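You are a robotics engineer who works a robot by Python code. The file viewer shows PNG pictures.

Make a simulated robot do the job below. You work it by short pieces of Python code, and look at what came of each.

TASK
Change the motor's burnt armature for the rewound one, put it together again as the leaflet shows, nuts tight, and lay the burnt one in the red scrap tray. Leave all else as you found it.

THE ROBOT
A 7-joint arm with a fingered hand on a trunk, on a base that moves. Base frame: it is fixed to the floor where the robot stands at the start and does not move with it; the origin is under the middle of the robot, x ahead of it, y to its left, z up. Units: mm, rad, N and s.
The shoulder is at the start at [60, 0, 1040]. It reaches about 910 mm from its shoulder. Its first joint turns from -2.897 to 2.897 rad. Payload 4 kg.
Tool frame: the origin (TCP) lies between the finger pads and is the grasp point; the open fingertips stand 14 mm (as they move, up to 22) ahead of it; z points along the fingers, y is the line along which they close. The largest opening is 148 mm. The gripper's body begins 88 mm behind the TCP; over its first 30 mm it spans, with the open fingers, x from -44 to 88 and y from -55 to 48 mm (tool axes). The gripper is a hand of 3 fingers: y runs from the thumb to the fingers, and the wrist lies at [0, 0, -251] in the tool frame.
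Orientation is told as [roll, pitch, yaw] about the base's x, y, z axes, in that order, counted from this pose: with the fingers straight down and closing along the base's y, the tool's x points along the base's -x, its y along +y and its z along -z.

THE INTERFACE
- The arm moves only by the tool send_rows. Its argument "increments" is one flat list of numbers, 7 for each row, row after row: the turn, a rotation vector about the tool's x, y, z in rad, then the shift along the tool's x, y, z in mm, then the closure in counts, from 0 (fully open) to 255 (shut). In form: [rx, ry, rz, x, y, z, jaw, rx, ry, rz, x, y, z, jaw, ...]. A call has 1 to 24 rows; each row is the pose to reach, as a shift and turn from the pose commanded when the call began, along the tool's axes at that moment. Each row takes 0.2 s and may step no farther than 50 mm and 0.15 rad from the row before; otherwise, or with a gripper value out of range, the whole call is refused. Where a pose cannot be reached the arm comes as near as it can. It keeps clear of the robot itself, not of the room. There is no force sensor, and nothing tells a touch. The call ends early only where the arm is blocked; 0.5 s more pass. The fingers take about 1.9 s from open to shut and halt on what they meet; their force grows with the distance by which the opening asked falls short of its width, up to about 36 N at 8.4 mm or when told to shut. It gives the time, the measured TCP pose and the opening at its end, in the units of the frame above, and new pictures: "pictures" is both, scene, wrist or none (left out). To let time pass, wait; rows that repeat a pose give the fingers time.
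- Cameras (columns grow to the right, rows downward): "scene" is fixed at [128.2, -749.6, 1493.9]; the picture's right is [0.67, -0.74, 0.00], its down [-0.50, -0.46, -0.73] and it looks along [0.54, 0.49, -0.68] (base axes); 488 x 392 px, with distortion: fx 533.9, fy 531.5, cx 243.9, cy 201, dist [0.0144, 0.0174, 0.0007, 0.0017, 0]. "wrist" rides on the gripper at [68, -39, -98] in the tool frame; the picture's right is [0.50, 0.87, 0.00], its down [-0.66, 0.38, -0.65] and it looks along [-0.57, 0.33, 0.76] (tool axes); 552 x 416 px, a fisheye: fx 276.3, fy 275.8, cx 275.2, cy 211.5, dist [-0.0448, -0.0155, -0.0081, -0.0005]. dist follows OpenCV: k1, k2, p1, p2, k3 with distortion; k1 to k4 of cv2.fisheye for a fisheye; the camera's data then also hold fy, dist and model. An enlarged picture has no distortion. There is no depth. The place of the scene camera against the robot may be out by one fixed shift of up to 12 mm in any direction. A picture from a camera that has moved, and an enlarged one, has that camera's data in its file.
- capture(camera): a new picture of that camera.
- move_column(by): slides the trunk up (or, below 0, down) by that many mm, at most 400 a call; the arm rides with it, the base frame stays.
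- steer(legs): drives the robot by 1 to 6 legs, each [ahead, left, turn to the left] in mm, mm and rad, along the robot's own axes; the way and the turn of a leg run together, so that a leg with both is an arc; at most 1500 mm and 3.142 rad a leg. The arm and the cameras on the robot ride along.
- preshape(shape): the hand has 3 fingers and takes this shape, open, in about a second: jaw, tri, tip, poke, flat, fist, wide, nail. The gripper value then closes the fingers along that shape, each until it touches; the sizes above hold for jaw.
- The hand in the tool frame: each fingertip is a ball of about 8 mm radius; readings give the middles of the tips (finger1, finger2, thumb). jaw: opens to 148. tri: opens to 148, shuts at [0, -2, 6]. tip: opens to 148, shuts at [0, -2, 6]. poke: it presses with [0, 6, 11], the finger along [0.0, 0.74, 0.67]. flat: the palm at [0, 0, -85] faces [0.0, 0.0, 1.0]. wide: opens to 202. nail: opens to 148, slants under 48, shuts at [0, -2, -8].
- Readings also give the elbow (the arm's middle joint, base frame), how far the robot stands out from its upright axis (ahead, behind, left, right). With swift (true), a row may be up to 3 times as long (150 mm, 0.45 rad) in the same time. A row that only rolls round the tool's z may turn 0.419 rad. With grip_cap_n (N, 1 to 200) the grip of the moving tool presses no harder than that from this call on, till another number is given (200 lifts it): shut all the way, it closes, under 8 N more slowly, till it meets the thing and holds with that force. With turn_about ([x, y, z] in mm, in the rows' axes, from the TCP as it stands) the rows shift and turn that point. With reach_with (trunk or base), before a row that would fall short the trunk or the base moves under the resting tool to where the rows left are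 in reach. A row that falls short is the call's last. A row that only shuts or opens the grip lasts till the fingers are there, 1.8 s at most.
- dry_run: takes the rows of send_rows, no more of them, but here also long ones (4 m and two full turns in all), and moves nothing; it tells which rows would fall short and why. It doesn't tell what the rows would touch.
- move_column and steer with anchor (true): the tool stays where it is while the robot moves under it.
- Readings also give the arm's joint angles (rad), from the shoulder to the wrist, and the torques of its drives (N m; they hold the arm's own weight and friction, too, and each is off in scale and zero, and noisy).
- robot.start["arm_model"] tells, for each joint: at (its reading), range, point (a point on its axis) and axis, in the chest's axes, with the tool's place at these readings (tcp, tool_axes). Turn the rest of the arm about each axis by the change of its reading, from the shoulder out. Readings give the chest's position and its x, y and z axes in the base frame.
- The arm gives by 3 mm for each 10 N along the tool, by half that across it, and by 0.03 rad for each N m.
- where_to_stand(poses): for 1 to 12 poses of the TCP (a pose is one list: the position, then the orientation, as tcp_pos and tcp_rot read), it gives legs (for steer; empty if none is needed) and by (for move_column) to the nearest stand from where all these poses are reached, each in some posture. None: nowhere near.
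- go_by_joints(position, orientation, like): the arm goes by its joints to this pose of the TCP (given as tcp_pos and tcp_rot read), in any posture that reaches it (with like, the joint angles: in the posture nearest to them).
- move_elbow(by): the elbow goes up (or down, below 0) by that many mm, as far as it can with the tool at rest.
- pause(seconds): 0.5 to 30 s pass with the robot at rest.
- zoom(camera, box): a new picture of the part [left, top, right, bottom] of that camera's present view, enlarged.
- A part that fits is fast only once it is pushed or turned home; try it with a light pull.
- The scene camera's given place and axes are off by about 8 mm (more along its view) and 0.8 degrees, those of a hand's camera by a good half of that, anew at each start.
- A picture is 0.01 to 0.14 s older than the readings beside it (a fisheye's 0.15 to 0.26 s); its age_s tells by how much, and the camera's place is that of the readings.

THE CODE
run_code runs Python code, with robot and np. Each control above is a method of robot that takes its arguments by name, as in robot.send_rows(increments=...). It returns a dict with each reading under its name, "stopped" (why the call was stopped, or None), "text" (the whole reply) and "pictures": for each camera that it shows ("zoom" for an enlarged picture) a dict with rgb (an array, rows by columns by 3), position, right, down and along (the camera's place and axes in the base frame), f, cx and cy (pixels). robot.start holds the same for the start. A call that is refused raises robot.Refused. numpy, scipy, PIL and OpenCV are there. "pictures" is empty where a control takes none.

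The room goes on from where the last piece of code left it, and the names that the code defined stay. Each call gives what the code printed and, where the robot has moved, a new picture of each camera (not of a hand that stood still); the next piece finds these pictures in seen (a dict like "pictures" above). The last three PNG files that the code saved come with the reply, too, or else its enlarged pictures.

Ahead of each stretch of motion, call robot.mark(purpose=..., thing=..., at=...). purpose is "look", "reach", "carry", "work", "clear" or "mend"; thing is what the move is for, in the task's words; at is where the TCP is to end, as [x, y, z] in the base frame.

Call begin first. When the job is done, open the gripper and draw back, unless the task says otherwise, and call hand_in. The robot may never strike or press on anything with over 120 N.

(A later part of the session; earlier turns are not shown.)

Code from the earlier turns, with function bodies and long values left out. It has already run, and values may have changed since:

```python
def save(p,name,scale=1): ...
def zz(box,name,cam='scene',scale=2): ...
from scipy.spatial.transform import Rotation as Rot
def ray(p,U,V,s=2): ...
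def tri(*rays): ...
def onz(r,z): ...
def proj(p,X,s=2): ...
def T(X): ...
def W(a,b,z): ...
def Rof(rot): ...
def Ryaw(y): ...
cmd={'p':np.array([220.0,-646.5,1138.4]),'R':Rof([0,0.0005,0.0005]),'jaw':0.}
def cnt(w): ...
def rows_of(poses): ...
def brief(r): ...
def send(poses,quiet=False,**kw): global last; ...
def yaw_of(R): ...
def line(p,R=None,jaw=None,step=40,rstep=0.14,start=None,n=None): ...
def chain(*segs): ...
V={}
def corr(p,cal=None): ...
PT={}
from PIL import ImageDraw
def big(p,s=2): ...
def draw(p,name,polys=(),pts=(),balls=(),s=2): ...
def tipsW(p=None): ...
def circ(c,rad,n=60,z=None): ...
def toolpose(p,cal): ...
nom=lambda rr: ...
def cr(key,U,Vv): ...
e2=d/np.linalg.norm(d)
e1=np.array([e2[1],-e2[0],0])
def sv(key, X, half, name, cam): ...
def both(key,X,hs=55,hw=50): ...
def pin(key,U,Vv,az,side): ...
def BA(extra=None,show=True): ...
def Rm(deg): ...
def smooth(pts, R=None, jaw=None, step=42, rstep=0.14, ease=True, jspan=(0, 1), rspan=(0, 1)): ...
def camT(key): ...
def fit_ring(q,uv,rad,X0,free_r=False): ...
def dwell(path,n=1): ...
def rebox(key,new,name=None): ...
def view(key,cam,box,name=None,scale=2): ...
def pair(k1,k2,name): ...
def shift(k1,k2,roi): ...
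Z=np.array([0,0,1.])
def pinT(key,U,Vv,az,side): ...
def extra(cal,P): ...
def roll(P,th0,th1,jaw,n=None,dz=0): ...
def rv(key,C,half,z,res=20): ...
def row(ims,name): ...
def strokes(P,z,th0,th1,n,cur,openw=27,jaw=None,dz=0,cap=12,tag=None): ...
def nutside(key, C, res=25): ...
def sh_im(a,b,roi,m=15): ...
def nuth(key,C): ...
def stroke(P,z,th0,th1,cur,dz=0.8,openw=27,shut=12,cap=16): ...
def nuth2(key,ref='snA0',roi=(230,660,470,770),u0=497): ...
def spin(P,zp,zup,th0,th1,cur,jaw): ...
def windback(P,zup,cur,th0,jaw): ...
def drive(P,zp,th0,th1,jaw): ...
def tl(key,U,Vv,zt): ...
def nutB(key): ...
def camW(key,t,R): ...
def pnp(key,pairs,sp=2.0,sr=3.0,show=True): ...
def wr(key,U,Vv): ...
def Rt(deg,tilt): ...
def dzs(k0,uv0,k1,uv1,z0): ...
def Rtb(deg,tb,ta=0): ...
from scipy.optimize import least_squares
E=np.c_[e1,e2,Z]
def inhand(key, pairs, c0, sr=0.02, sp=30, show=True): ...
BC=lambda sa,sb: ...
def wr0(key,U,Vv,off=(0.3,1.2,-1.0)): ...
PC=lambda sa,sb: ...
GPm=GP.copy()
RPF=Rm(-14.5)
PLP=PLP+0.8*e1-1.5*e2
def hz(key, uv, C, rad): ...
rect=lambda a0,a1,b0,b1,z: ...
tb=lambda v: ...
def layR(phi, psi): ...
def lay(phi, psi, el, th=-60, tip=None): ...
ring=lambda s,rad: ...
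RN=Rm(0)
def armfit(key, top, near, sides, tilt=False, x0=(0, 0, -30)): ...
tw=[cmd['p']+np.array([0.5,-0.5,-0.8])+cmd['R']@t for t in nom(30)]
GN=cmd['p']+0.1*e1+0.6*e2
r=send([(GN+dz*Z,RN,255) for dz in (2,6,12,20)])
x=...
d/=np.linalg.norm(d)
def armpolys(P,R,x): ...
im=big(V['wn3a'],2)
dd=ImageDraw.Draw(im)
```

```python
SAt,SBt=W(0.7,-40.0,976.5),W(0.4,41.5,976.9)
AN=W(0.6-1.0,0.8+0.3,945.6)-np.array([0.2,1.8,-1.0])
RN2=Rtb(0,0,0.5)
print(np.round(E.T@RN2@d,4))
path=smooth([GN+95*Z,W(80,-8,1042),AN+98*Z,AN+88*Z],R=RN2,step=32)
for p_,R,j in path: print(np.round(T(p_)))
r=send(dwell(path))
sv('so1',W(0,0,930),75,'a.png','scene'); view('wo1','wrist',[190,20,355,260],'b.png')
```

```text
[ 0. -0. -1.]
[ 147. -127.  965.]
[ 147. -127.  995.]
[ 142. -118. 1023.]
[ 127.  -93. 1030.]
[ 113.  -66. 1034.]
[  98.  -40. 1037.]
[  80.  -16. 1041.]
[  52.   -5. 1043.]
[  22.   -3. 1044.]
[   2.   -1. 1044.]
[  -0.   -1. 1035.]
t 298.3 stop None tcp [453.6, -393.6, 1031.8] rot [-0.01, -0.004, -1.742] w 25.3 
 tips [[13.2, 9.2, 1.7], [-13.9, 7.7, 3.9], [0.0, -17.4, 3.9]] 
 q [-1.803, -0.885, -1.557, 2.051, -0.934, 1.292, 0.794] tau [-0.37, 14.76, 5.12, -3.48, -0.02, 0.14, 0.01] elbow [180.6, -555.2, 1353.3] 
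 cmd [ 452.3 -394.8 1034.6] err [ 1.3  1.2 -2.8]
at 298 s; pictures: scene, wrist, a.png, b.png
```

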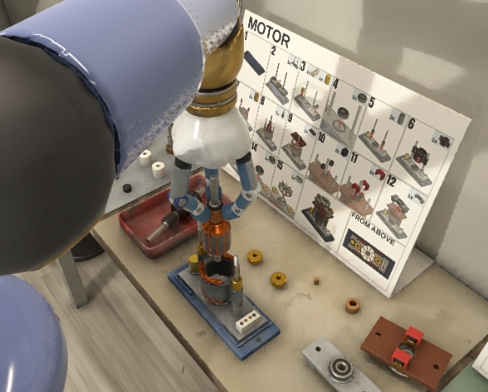

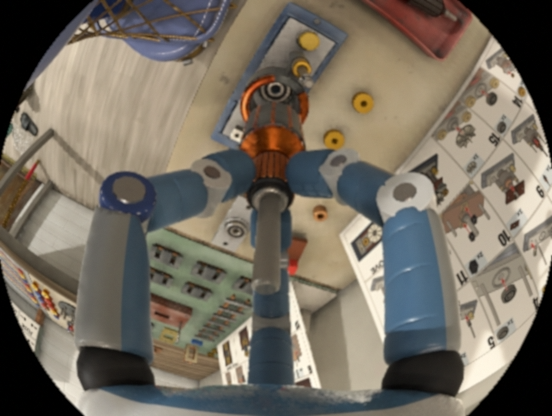

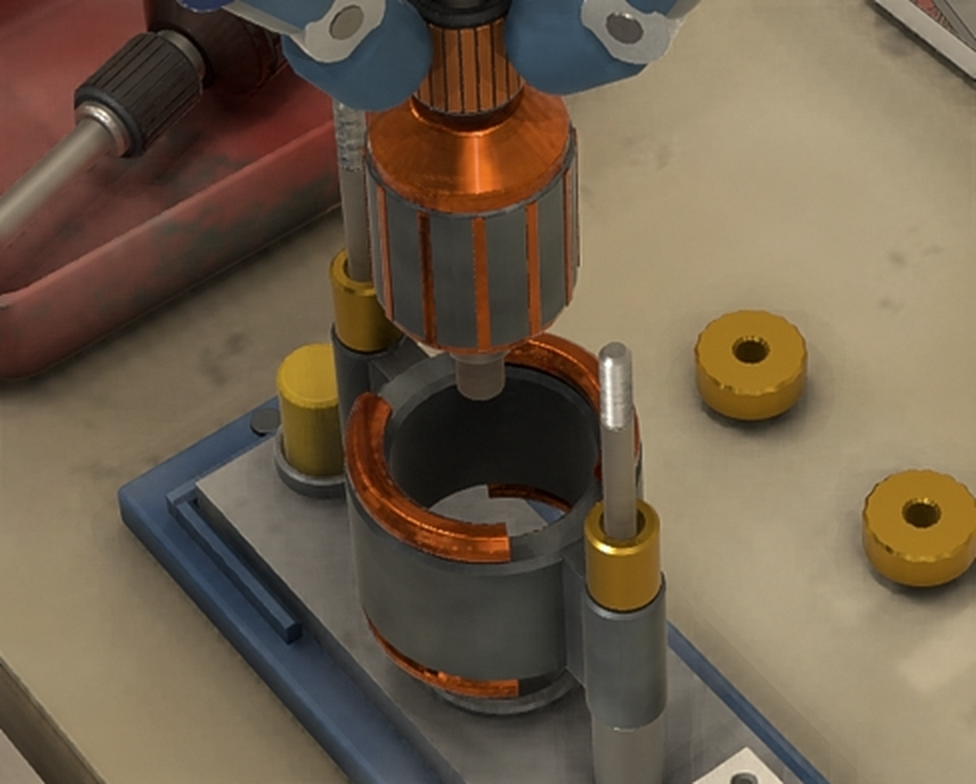

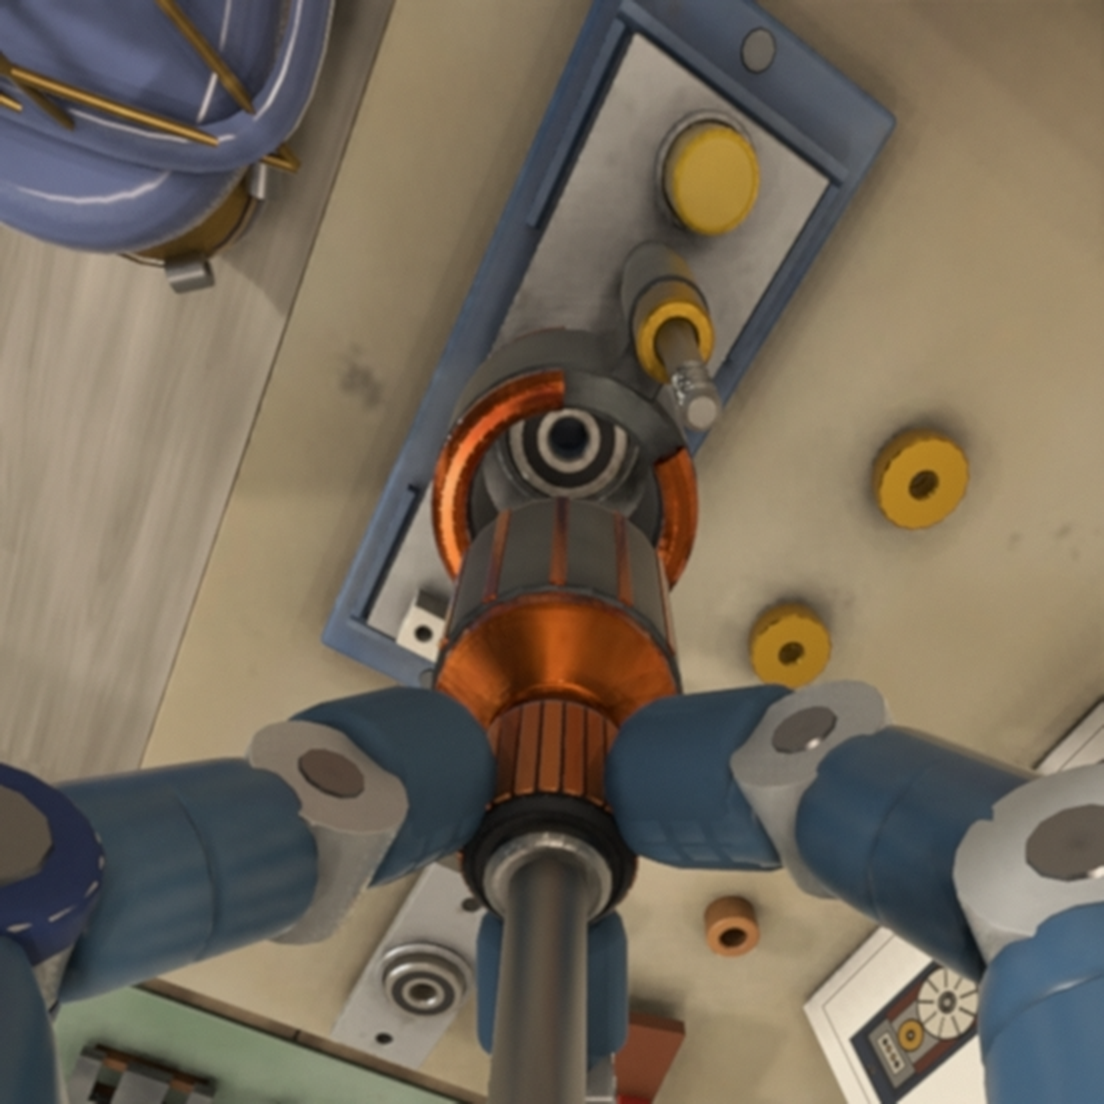

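```python
rebox('wn3a','wo1b','b.png')
print([shift('wn3a','wo1b',roi) for roi in [(460,930,600,1020),(470,520,620,660),(450,250,650,400)]])
print({k:np.round(T(v),1) for k,v in PT.items()})
t,R=pnp('wo1',[(SBt,(701,410)),(PT['rivB'],(759,50))])
for zb in (855,858,861): print(zb,'bearing by wrist (tool->table, cmd R)',tb(tl('wo1',569,436,t[2]-zb)), 'pnp',np.round(T(onz(wr('wo1',569,436),zb)),1))
t2,R2=pnp('wm1',[(SBt,(449,263))])
print(tri(wr('wo1',569,436),wr('wm1',588,298)),T(tri(wr('wo1',569,436),wr('wm1',588,298))[0]))
# scene: lateral offset of tip and of the body against the vertical through the bearing
Cb=W(0.6,0.8,0)
def lat(key,uv,C):
    o,d_=cr(key,*uv); n=np.cross(d_,Z); n/=np.linalg.norm(n); s=((C-o)[:2]@d_[:2])/(d_[:2]@d_[:2]); return round(float((o-C)@n),2),round(float((o+s*d_)[2]),1),np.round(E.T@n,2)
for nm,uv in [('tip',(481,380)),('body low',(475,270)),('body up',(471,155)),('comm',(467,70)),('studA',(616,352)),('bore',(497,452)),('seat',(503,670))]: print(nm,lat('so1',uv,Cb))
```

```text
[(-3.82, 9.0, 0.559), (1.34, 1.73, 0.907), (-13.71, 12.51, 0.501)]
{'arm': array([ 146.6, -127.2,  980.4]), 'br1': array([ -4.1, -63.8, 862.9]), 'br2': array([  4. , -63.7, 862.8]), 'brBA': array([ 19.4, -51.5, 962. ]), 'brFA': array([-19.6, -51.6, 962.3]), 'brFB': array([-20.3,  51.8, 962.2]), 'gBA': array([ 21.8, -79.3, 854.8]), 'gFA': array([-26. , -75.5, 848.3]), 'gFB': array([-26.1,  75.3, 850. ]), 'h1': array([-11.3, -63.9, 862.5]), 'h2': array([ 10.7, -63.8, 862.4]), 'pBL': array([205.4, -46.7, 860. ]), 'pBR': array([ 208.6, -136.5,  858.8]), 'pTL': array([213.6, -46.4, 893.1]), 'pTR': array([ 216. , -136.9,  893. ]), 'peg': array([139.2, -59.5, 839.1]), 'plBA': array([ 29.2, -51.6, 936.8]), 'plFA': array([-29.9, -51.2, 936.4]), 'plFB': array([-30. ,  51.6, 936.5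]), 'pnA': array([ 211. , -111.7,  876.5]), 'pnB': array([210.2, -72.1, 876.4]), 'prA': array([ 211.7, -134.1,  876.3]), 'prB': array([209.5, -49.7, 876.4]), 'rivA': array([ -0. , -87.2, 839.8]), 'rivB': array([ -1.1,  87.4, 841. ]), 'shaft': array([ -0.4,   0.2, 996.1]), 'studA': array([ -0.3, -40.7, 976.5]), 'studB': array([ -0.5,  41. , 976.9]), 'brBB': array([ 18.7,  52. , 963.1]), 'gBB': array([ 28.3,  76.5, 835.1]), 'plBB': array([ 28.9,  51.6, 936.9]), 'bear': array([  0.3,   0.7, 970.8]), 'fb0': array([ 112. , -230.7,  847.1]), 'fb1': array([ 119. , -213.3,  846.9]), 'fb2': array([ 137. , -204.3,  844.7]), 'fb3': array([ 153.8, -208.7,  846.7]), 'fb4': array([ 165. , -223.4,  847.1]), 'fb7': array([ 133.8, -258.3,  846.6]), 'fb8': array([ 118.6, -248.5,  845.4]), 'shaft2': array([  0.2,   0.5, 996.4])}
wo1 true-cmd [-0.   1.   0.1] rot [-0.1  2.3  0.7] sd [0.4 0.4 1.4] res [0.6 0.9]
855 bearing by wrist (tool->table, cmd R) [   1.1    0.7 -179.8] pnp [  0.2   1.  855. ]
858 bearing by wrist (tool->table, cmd R) [   0.8    1.4 -176.8] pnp [ -0.1   1.6 858. ]
861 bearing by wrist (tool->table, cmd R) [   0.4    2.1 -173.8] pnp [ -0.5   2.3 861. ]
wm1 true-cmd [ 2.   1.4 -0.5] rot [ 0.2 -0.3 -0.1] sd [0.6 0.4 2. ] res [0.2]
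(array([ 453. , -393.1,  856.3]), array([0.1, 0.1])) [  0.1   1.2 856.3]
tip (-1.45, 931.9, array([ 0.8, -0.6,  0. ]))
body low (-1.2, 962.7, array([ 0.8, -0.6,  0. ]))
body up (-0.55, 993.1, array([ 0.8, -0.6,  0. ]))
comm (-0.27, 1014.5, array([ 0.8, -0.6,  0. ]))
studA (24.35, 938.6, array([ 0.8, -0.6,  0. ]))
bore (0.71, 910.4, array([ 0.8, -0.6,  0. ]))
seat (-0.92, 840.9, array([ 0.8, -0.6,  0. ]))
at 298 s; pictures: b.png
```

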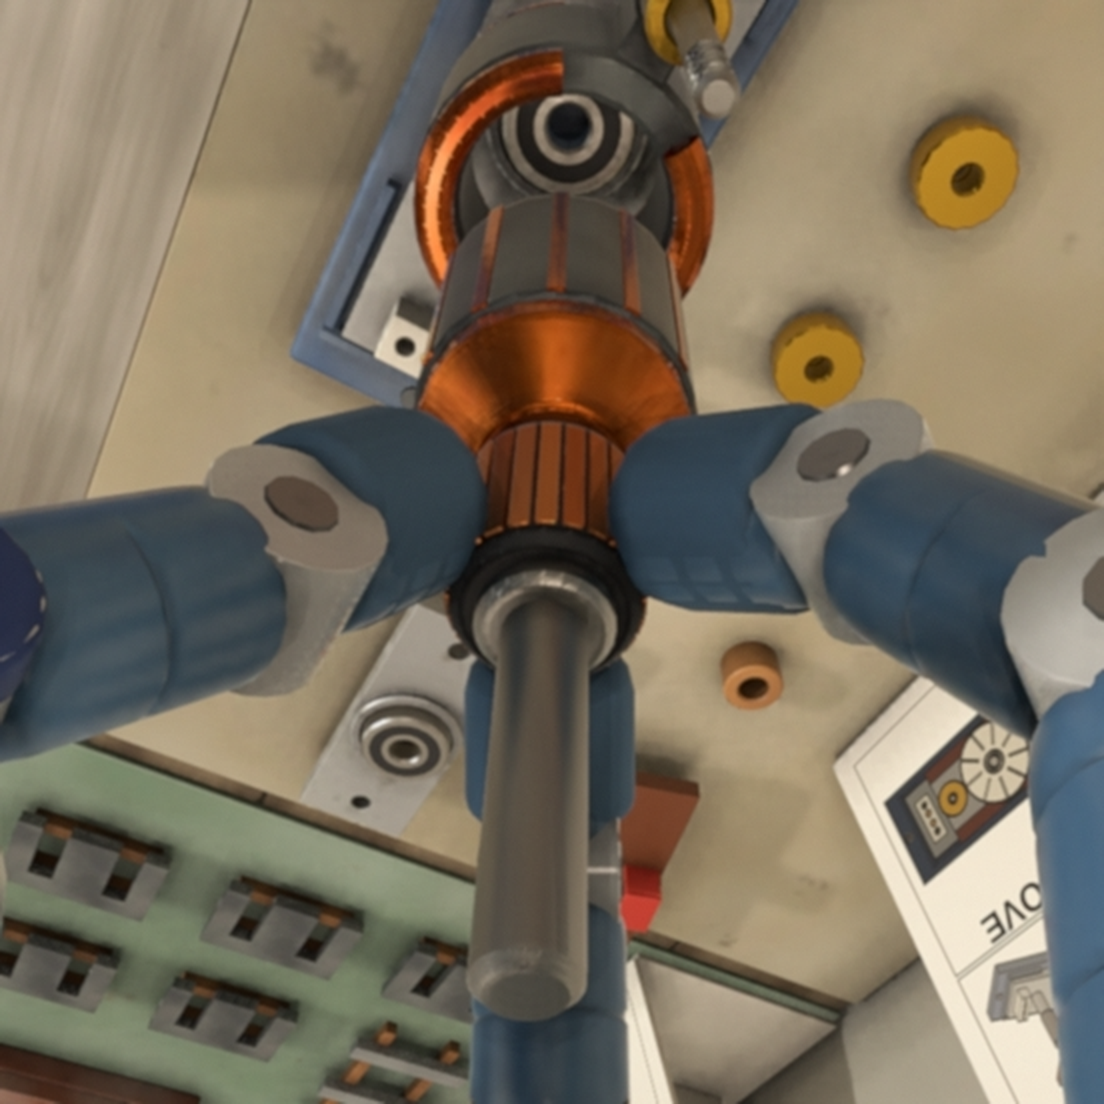

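```python
x1=armfit('wo1b',(527,994),[(46.8,10.9,523),(67.8,10.9,421),(83.8,19.3,291),(118.8,19.3,194)],[(0.9,4.4,467,587),(42.5,7.4,473,618),(46.8,10.9,446,648),(118.8,19.3,439,687)],tilt=True,x0=(0,0,-53))
d=np.array([x1[3],x1[4],1.]); d/=np.linalg.norm(d)
for s in (0,57,101,151): print(s,np.round(T(t+R@(x1[:3]+d*s)),1))
_=draw(V['so1'],'a.png',polys=armpolys(t,R,x1))
```

```text
wo1b [ -0.4  -0.4 -51.2] tilt mrad [13.2 14.2] res [-0.4  0.  -0.1 -0.7  1.  -0.2  0.2 -1.6  0.3 -0.9  0.2  1.7 -0.3  1.1] sd [0.5 0.3 0.4 4.5 2.8]
0 [  -0.3   -0.  1085.9]
57 [  -0.2    0.7 1028.9]
101 [ -0.    1.3 984.9]
151 [  0.1   1.9 934.9]
at 298 s; pictures: a.png
```

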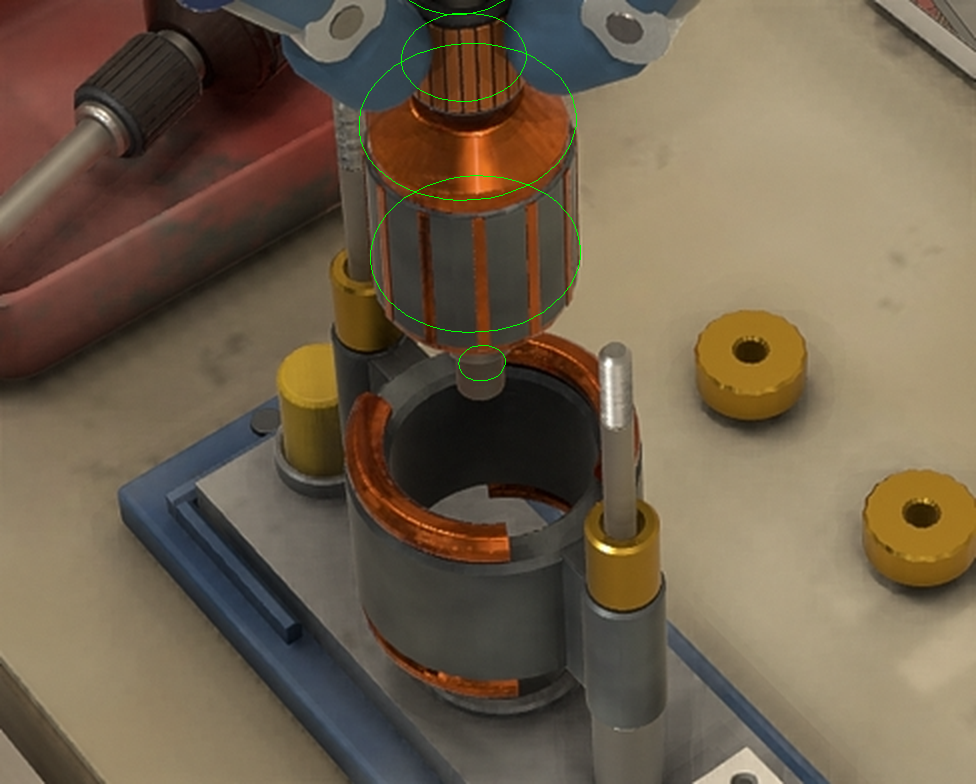

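```python
RN3=Rtb(0,-0.7,0.5)
P1=cmd['p']+0.6*e1+0.3*e2
def atz(P,z): P=P.copy(); P[2]=z; return P
path=[(atz(P1,z),RN3,255) for z in (1027,1015,1002,989,977,969,966)]
r=send(dwell(path))
rebox('so1','so2','a.png'); rebox('wn3a','wo2','b.png')
```

```text
t 300.0 stop None tcp [451.5, -393.8, 964.4] rot [-0.006, -0.012, -1.741] w 25.3 
 tips [[12.7, 7.7, 3.2], [-13.9, 7.7, 3.9], [0.0, -17.4, 3.9]] 
 q [-1.88, -0.948, -1.721, 2.122, -1.08, 1.164, 0.878] tau [-0.05, 16.37, 5.04, -2.51, -0.11, -0.02, 0.0] elbow [201.4, -560.8, 1331.8] 
 cmd [ 452.9 -394.7  966. ] err [-1.4  0.9 -1.6]
at 300 s; pictures: scene, wrist, a.png, b.png
```

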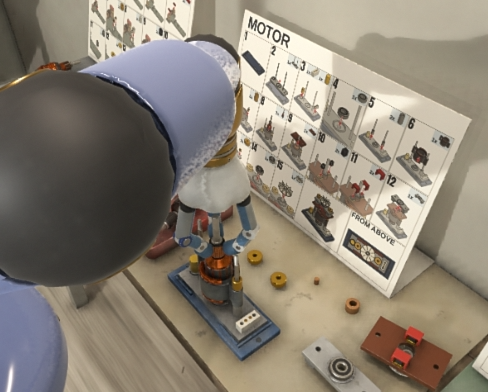

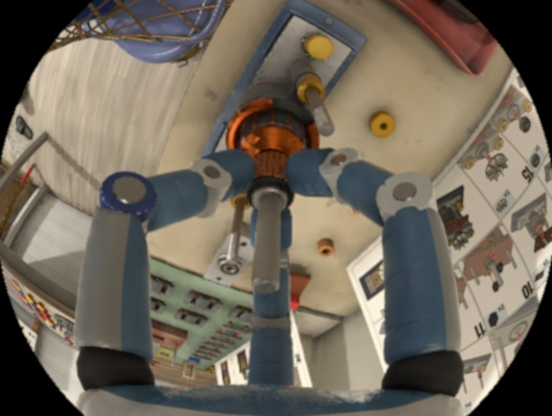

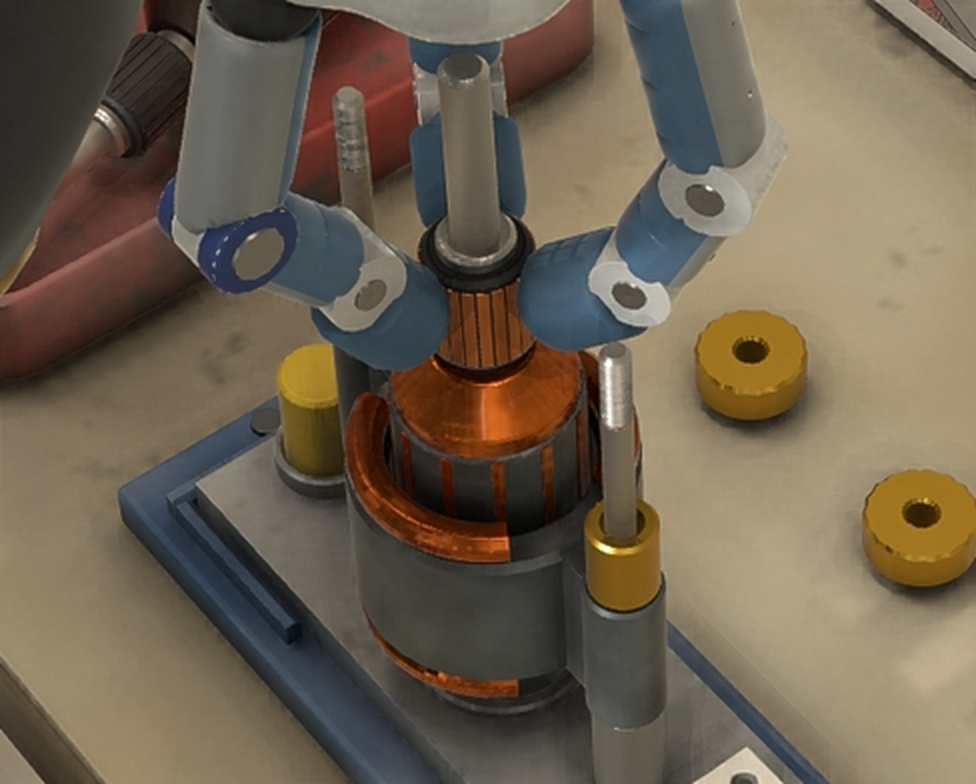

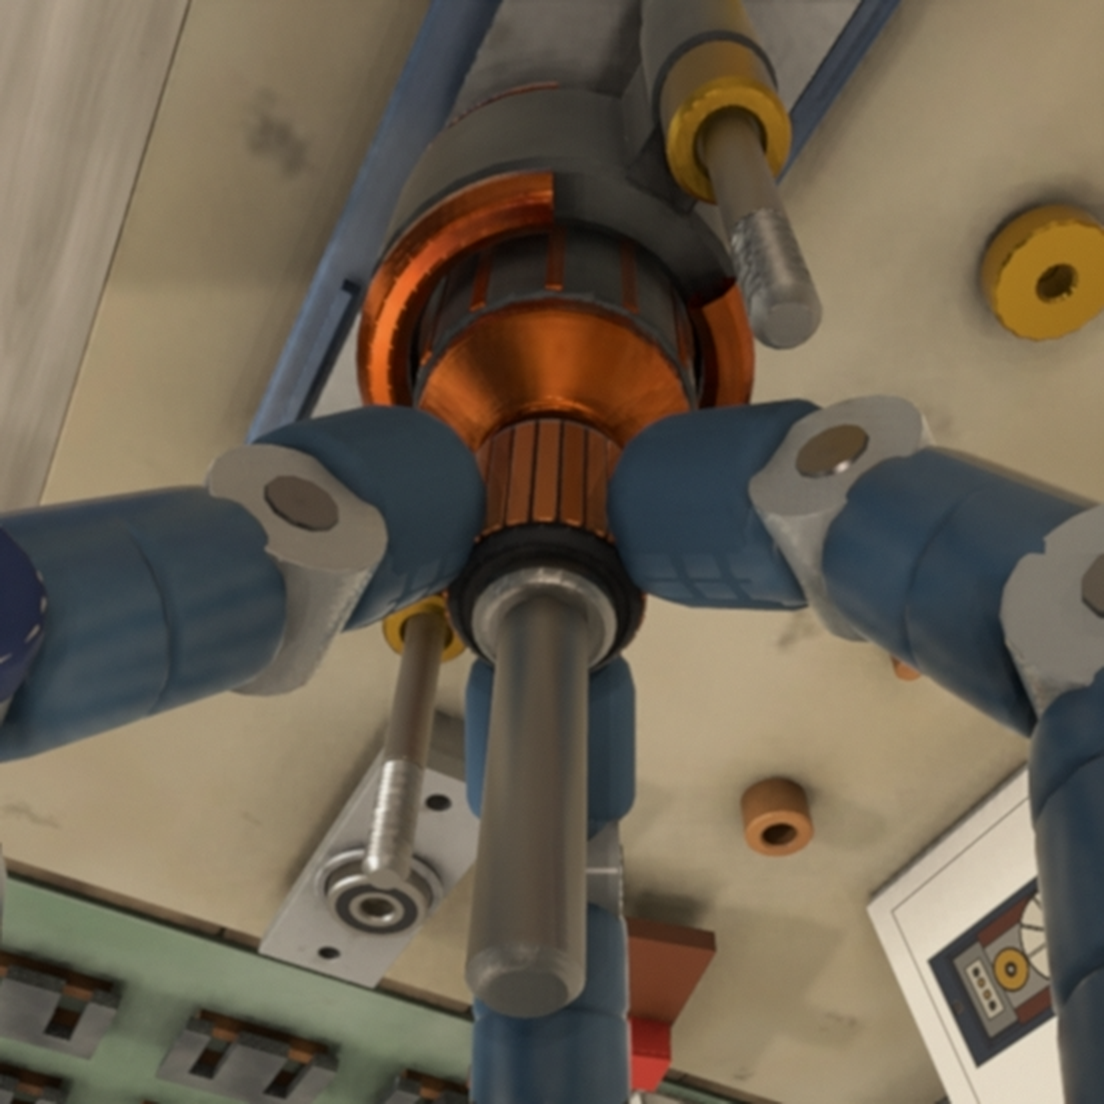

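```python
t,R=pnp('wo2',[(SBt,(786,321)),(SAt,(387,876))])
x2=armfit('wo2',(526,991),[(46.8,10.9,521),(67.8,10.9,419),(83.8,19.3,291)],[(0.9,4.4,466,586),(42.5,7.4,471,617),(46.8,10.9,445,647)],tilt=True,x0=(0,0,-53))
for xx in (x1,x2):
    d=np.array([xx[3],xx[4],1.]); d/=np.linalg.norm(d)
    print([np.round(T(t+R@(xx[:3]+d*s)),1) for s in (0,57,101,152)])
for nm,uv in [('top',(464,68)),('collar',(475,243)),('comm',(482,330)),('body up',(489,400))]: print(nm,lat('so2',uv,Cb))
```

```text
wo2 true-cmd [ 0.1  1.  -1.2] rot [ 1.2 -0.2 -3.2] sd [0.2 0.2 0.4] res [0.7 1.2]
wo2 [  0.   -0.7 -51.2] tilt mrad [ 8.2 14.4] res [-0.3  0.1 -0.2  0.   0.2  0.3 -1.4  0.3 -1.2 -0.3  1.9] sd [0.7 0.4 0.6 8.1 4.8]
[array([   0.3,    0.8, 1016. ]), array([  0.6,   0.9, 959. ]), array([  0.8,   1. , 915. ]), array([  1.1,   1.1, 864. ])]
[array([   0. ,    1.1, 1016. ]), array([  0.3,   1. , 959. ]), array([  0.6,   0.9, 915. ]), array([  0.9,   0.7, 864. ])]
top (-0.77, 1015.0, array([ 0.8, -0.6,  0. ]))
collar (-0.87, 970.0, array([ 0.8, -0.6,  0. ]))
comm (-0.64, 946.1, array([ 0.8, -0.6,  0. ]))
body up (-0.18, 925.9, array([ 0.8, -0.6,  0. ]))
at 300 s; pictures: none, as the robot has not moved
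```

```python
P1=cmd['p']-0.5*e1
r=send(dwell([(atz(P1,z),RN3,255) for z in (963,960,957,954)]))
rebox('so1','so3','a.png'); rebox('wn3a','wo3','b.png')
print([shift('wo2','wo3',roi) for roi in [(460,930,600,1020),(470,520,620,660)]],shift('so2','so3',(430,45,500,110)))
```

```text
t 301.2 stop None tcp [452.0, -392.9, 952.9] rot [-0.006, -0.012, -1.741] w 25.3 
 tips [[12.7, 7.7, 3.2], [-13.9, 7.7, 3.9], [0.0, -17.4, 3.9]] 
 q [-1.888, -0.977, -1.738, 2.131, -1.119, 1.157, 0.902] tau [-0.61, 16.96, 4.99, -2.41, -0.14, -0.01, 0.07] elbow [208.4, -567.6, 1322.7] 
 cmd [ 452.4 -394.6  954. ] err [-0.4  1.7 -1.1]
[(0.54, 1.17, 0.854), (0.01, 0.1, 0.998)] (1.71, 50.0, 0.664)
at 301 s; pictures: scene, wrist, a.png, b.png
```

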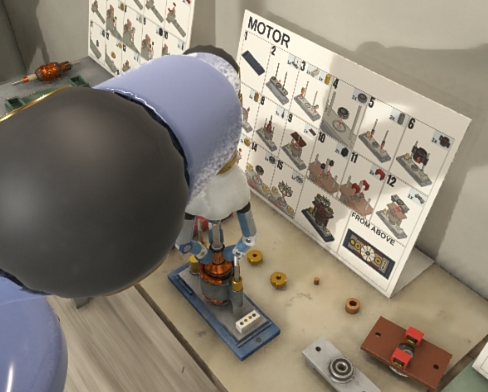

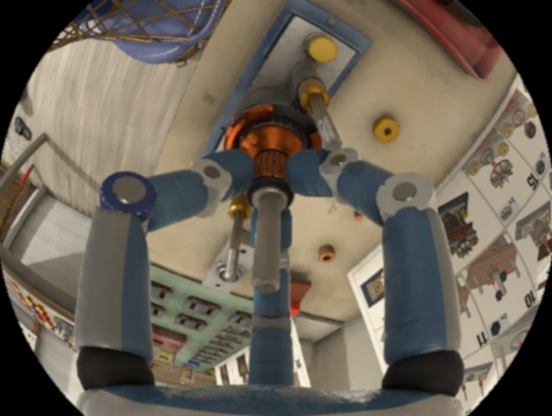

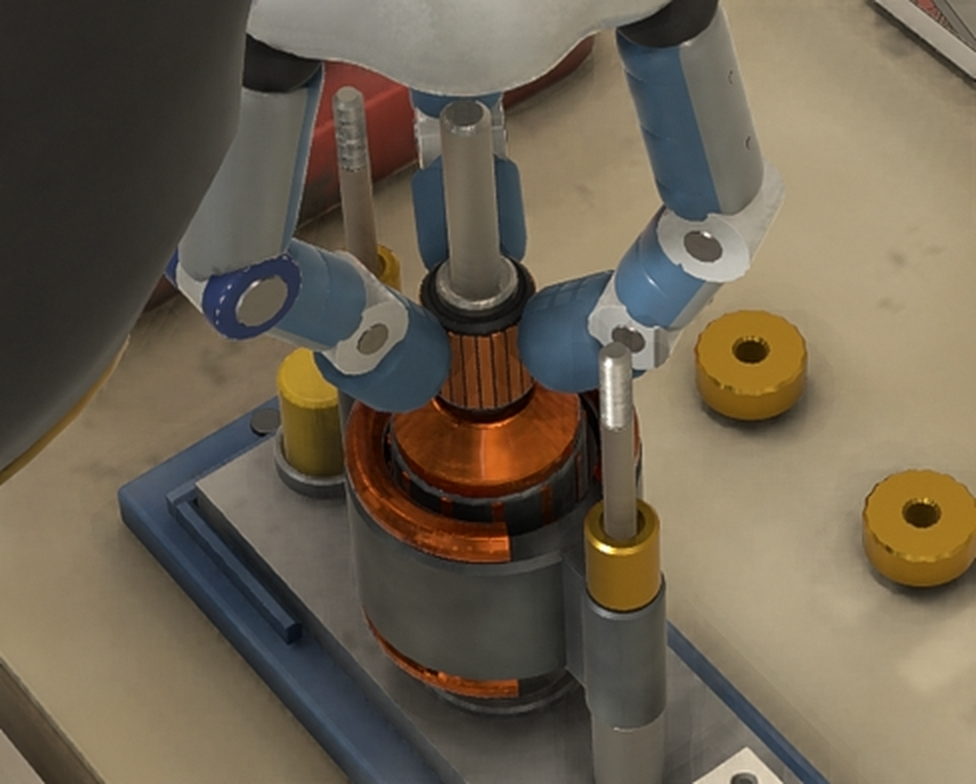

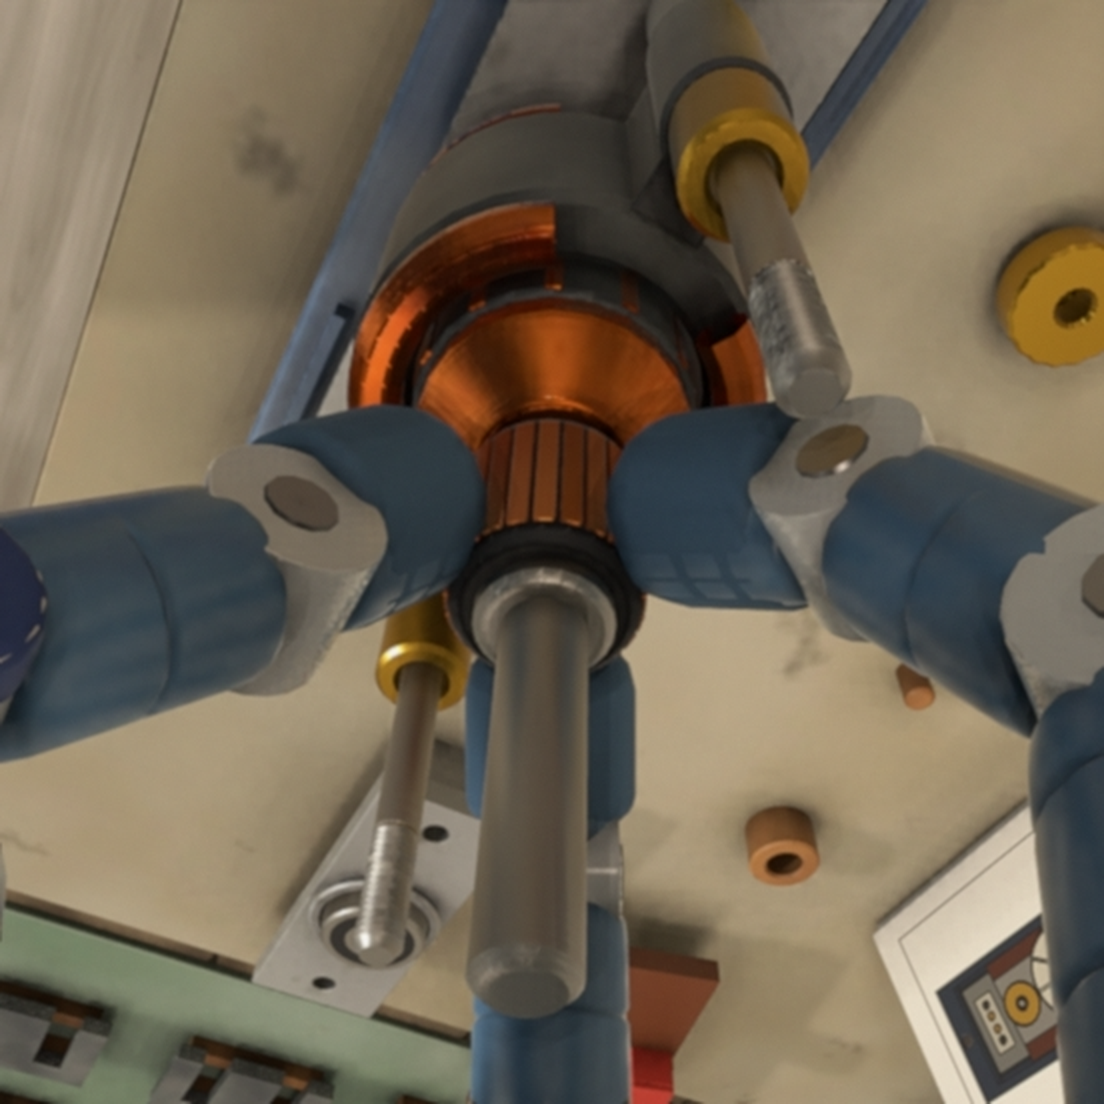

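```python
r=send(dwell([(atz(P1,z),RN3,255) for z in (950.5,947.5,945.3)]))
robot.mark(purpose='clear',thing='rewound armature',at=[float(x) for x in atz(P1,1020)])
r=send([(atz(P1,945.3),RN3,cnt(40)),(atz(P1,956),RN3,cnt(44))])
view('so4','scene',V['s0']['box'],'a.png'); rebox('wn3a','wo4','b.png')
print(shift('s0','so4',(410,180,500,260)))
```

```text
t 302.0 stop None tcp [451.5, -394.4, 945.1] rot [-0.006, -0.012, -1.741] w 25.3 
 tips [[12.7, 7.7, 3.2], [-13.9, 7.7, 3.9], [0.0, -17.4, 3.9]] 
 q [-1.897, -0.986, -1.759, 2.136, -1.138, 1.141, 0.909] tau [0.2, 17.29, 4.59, -1.94, -0.06, 0.05, 0.04] elbow [210.7, -568.8, 1321.1] 
 cmd [ 452.4 -394.6  945.3] err [-0.9  0.2 -0.2]
t 303.6 stop None tcp [452.7, -395.6, 954.0] rot [-0.006, -0.012, -1.741] w 43.5 
 tips [[25.1, 14.9, 6.0], [-26.4, 15.4, 6.4], [-0.1, -29.8, 5.6]] 
 q [-1.885, -0.972, -1.737, 2.131, -1.115, 1.155, 0.895] tau [0.42, 15.97, 4.58, -2.43, -0.03, 0.1, 0.04] elbow [207.4, -567.0, 1326.0] 
 cmd [ 452.4 -394.6  956. ] err [ 0.3 -1.  -2. ]
(-0.85, 0.17, 0.524)
at 304 s; pictures: scene, wrist, a.png, b.png
```

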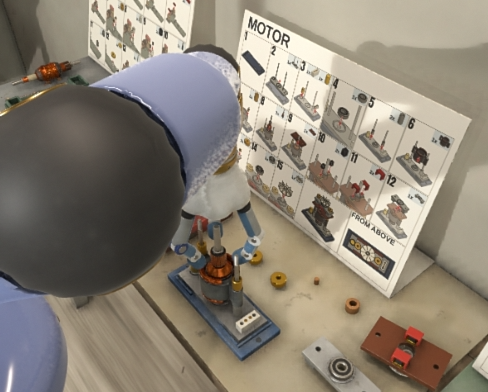

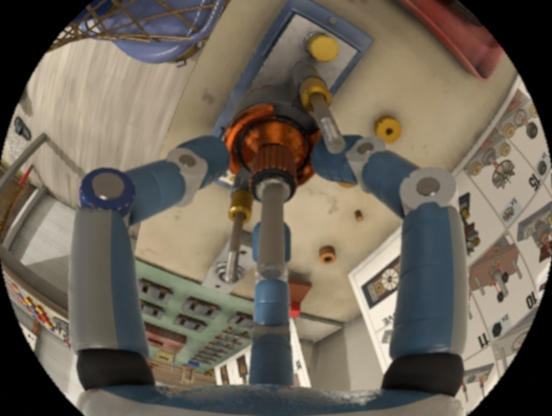

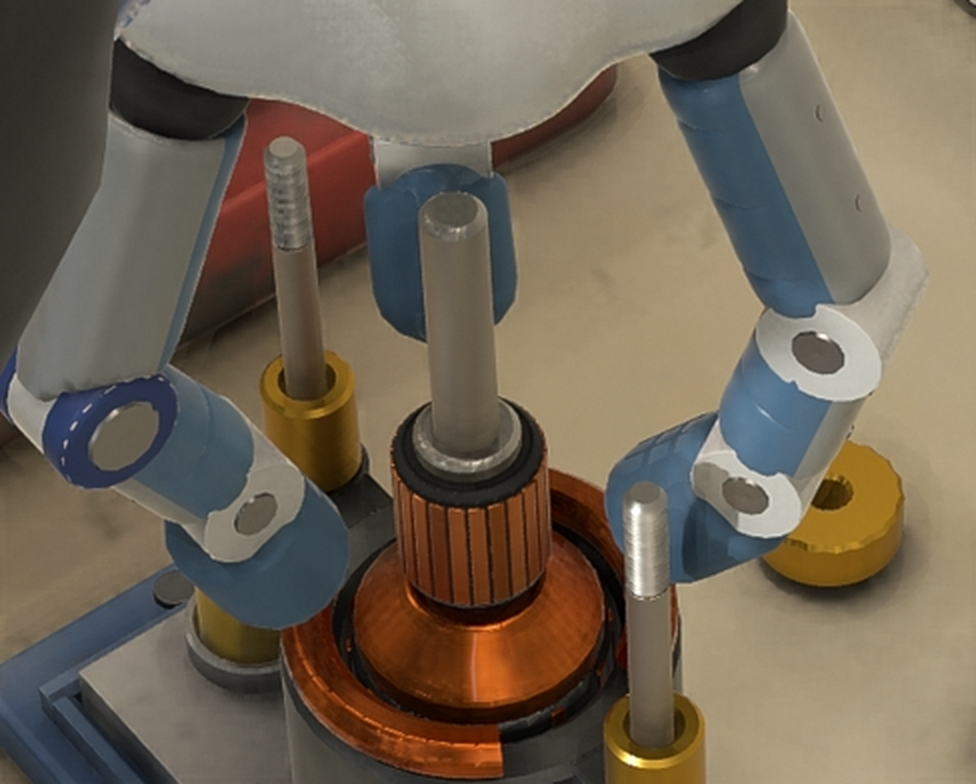

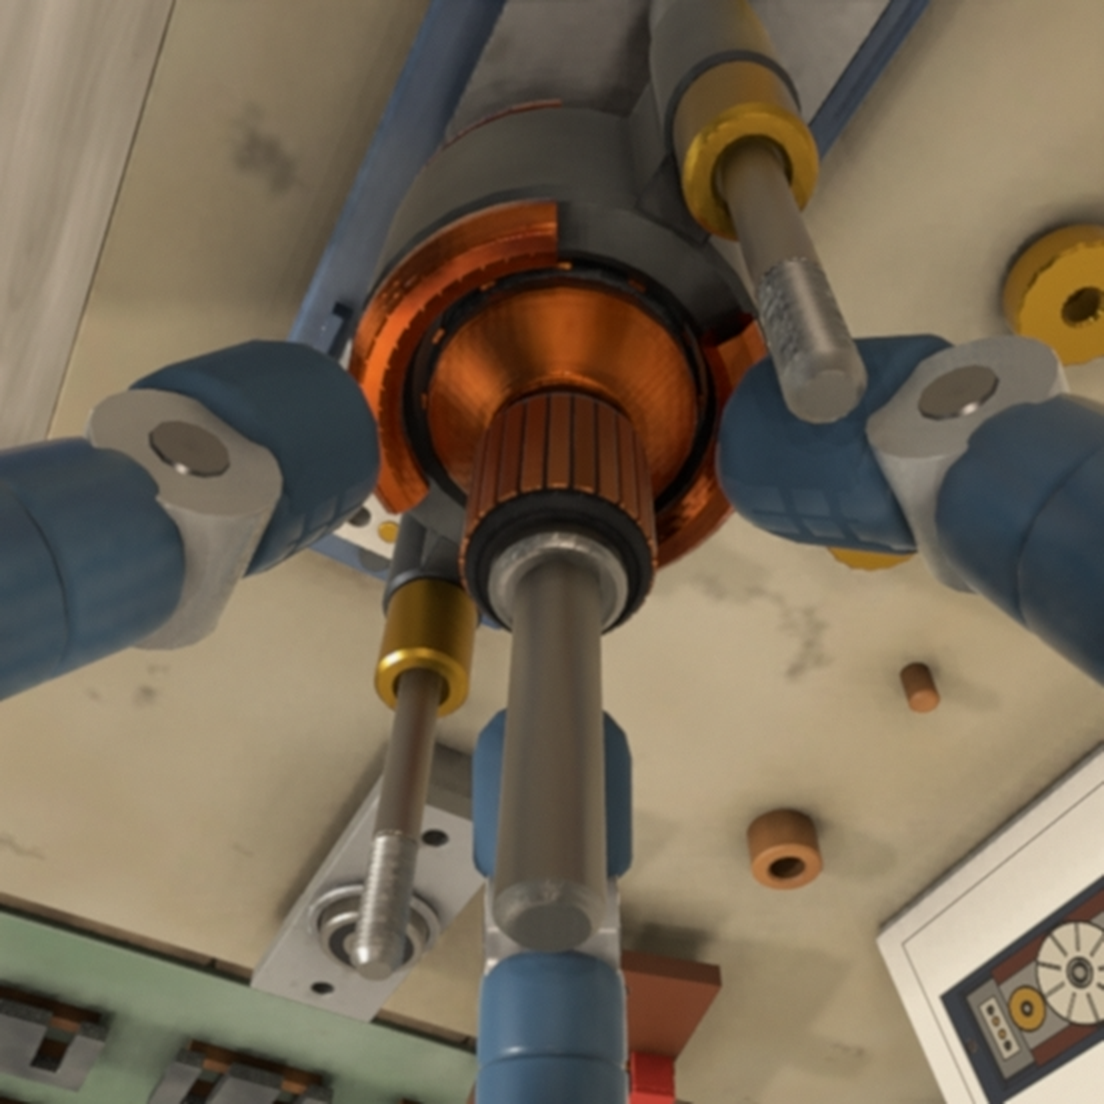

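```python
PLG=PLP+1.0*Z
robot.mark(purpose='reach',thing='brush plate',at=[float(x) for x in PLG])
path=smooth([atz(P1,1035),W(130,-235,1010),PLG+70*Z,PLG+16*Z],R=RPF,jaw=cnt(82),step=44,rspan=(0.2,0.7),jspan=(0.25,0.7))
for p_,R,j in path: print(np.round(T(p_)),round(j))
r=send(dwell(path))
rebox('wj1','wp1','b.png')
```

```text
[ -0.  -0. 976.] 179
[   0.   -1. 1017.] 179
[  16.  -30. 1032.] 179
[  36.  -65. 1028.] 171
[  56. -101. 1024.] 160
[  75. -137. 1020.] 148
[  95. -172. 1017.] 137
[ 115. -208. 1013.] 126
[ 132. -237.  994.] 115
[ 139. -244.  954.] 114
[ 143. -247.  914.] 114
[ 143. -248.  887.] 114
[ 143. -248.  873.] 114
t 306.7 stop None tcp [550.6, -661.8, 870.8] rot [0.0, 0.001, -1.995] w 80.4 
 tips [[41.2, 23.8, 6.2], [-41.5, 24.2, 6.0], [0.2, -49.0, 6.3]] 
 q [-1.969, -1.319, -2.019, 1.203, -1.157, 1.265, 0.333] tau [-0.13, 25.42, 4.17, -2.02, -0.1, 0.01, 0.07] elbow [242.2, -601.4, 1206.3] 
 cmd [ 551.3 -662.6  873.2] err [-0.7  0.8 -2.4]
at 307 s; pictures: scene, wrist, b.png
```

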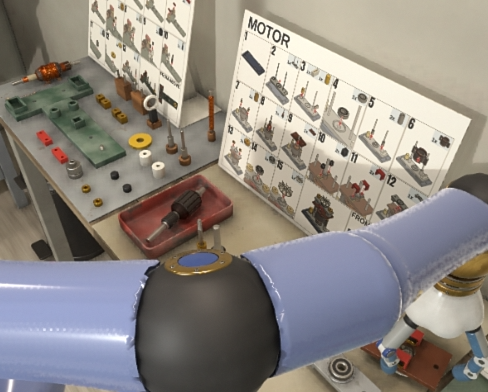

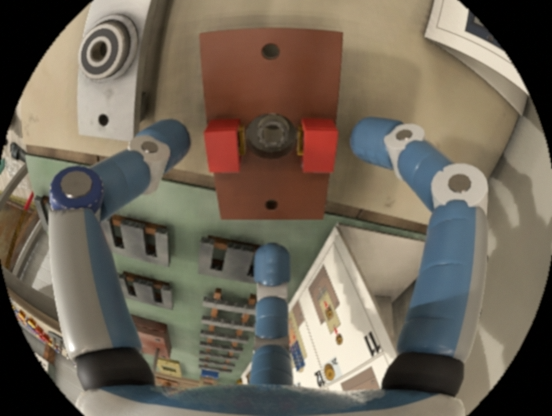

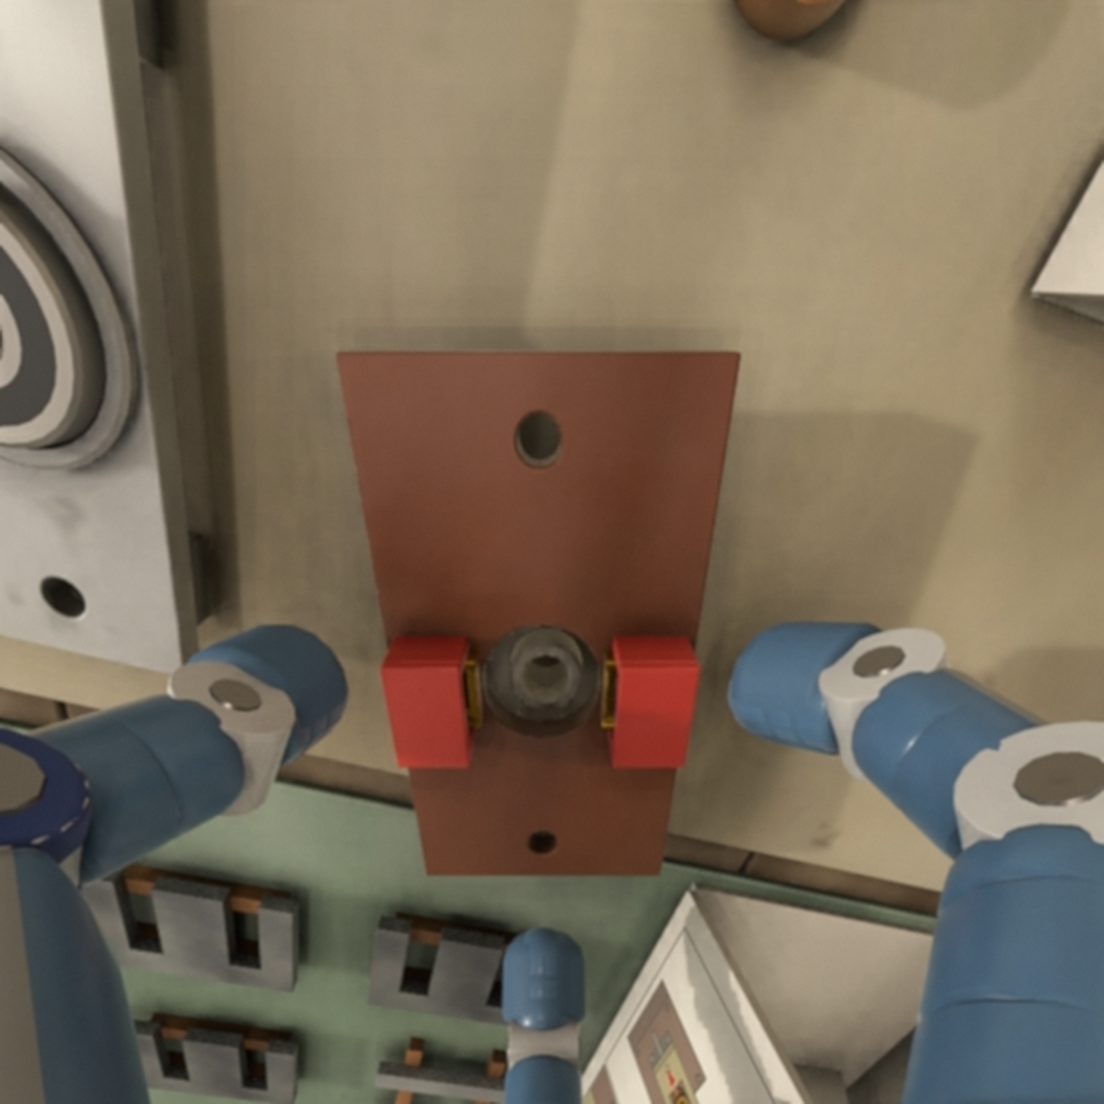

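```python
def inhand(key,pairs,c0,sr=0.02,sp=30,show=True,yaw=0):
    p=V[key]; q=camT(key); X=np.array([a for a,b in pairs],float); U=np.array([b for a,b in pairs],float)
    Rc=p['cmdR']; Ey=E@Rot.from_rotvec([0,0,np.radians(yaw)]).as_matrix()
    def f(x):
        Rw=Ey@Rot.from_rotvec(x[3:]).as_matrix()
        Xt=(Rc.T@((Ey@x[:3])[:,None]+Rw@X.T)).T
        return np.r_[(proj(q,Xt)-U).ravel()/1.5,(x[:3]-c0)/sp,x[3:]/sr]
    s=least_squares(f,np.r_[c0,0,0,0]); x=s.x
    if show: print(key,'part-TCP (a,b,z)',np.round(x[:3],2),'rot deg',np.round(np.degrees(x[3:]),2),'sd',np.round(np.sqrt(np.diag(np.linalg.inv(s.jac.T@s.jac)))*[1,1,1,57,57,57],2),'res',np.round(np.linalg.norm(s.fun[:-6].reshape(-1,2),axis=1)*1.5,1))
    return x,Ey
x,Ey=inhand('wp1',[(PC(-1,1),(338,353)),(PC(1,1),(740,353)),(PC(1,-1),(660,875)),(PC(-1,-1),(427,875))],np.array([0,16,-17]),sr=0.01,yaw=15)
dv=Ey@np.array([x[0]-0.6,x[1]-16.5,x[2]+0.7]); print(dv)
assert np.linalg.norm(dv[:2])<3
PLG=cmd['p']+dv
robot.mark(purpose='reach',thing='brush plate',at=[float(x_) for x_ in PLG])
r=send([(PLG+5*Z,RPF,cnt(79)),(PLG,RPF,cnt(76)),(PLG,RPF,cnt(75)),(PLG,RPF,cnt(52))],grip_cap_n=5)
robot.mark(purpose='carry',thing='brush plate',at=[float(x_) for x_ in GPm])
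r=send([(PLG+dz*Z,RPF,cnt(52)) for dz in (2,6,12)])
rebox('wj1','wp2','b.png')
for roi in [(290,350,350,410),(720,350,790,410),(360,690,470,830),(620,690,730,830)]: print(shift('wk1','wp2',roi))
```

```text
wp1 part-TCP (a,b,z) [  0.6  18.1 -17.9] rot deg [0.3 0.1 0. ] sd [0.1 0.1 0.4 0.3 0.5 0.1] res [0.6 0.4 1.9 2. ]
[ -0.2   1.6 -17.2]
t 308.4 stop None tcp [551.9, -660.2, 853.7] rot [0.0, 0.001, -1.995] w 68.0 
 tips [[36.2, 20.8, 6.9], [-34.9, 20.4, 5.3], [0.1, -42.6, 5.7]] 
 q [-1.984, -1.326, -2.066, 1.204, -1.141, 1.22, 0.332] tau [-0.5, 26.76, 4.49, -2.15, -0.09, 0.0, 0.07] elbow [244.2, -596.6, 1201.3] 
 cmd [ 551.1 -661.   856. ] err [ 0.8  0.8 -2.3]
t 309.4 stop None tcp [550.8, -659.9, 866.2] rot [0.0, 0.001, -1.995] w 67.3 
 tips [[36.2, 20.8, 6.9], [-34.9, 20.4, 5.3], [0.1, -42.6, 5.7]] 
 q [-1.977, -1.306, -2.056, 1.215, -1.131, 1.236, 0.333] tau [-0.43, 26.45, 4.53, -2.39, 0.01, 0.11, 0.01] elbow [246.9, -602.4, 1207.5] 
 cmd [ 551.1 -661.   868. ] err [-0.3  1.1 -1.8]
(-3.16, 6.86, 0.968)
(0.6, 3.9, 0.99)
(1.09, 7.17, 0.857)
(2.4, 5.68, 0.961)
at 309 s; pictures: scene, wrist, b.png
```

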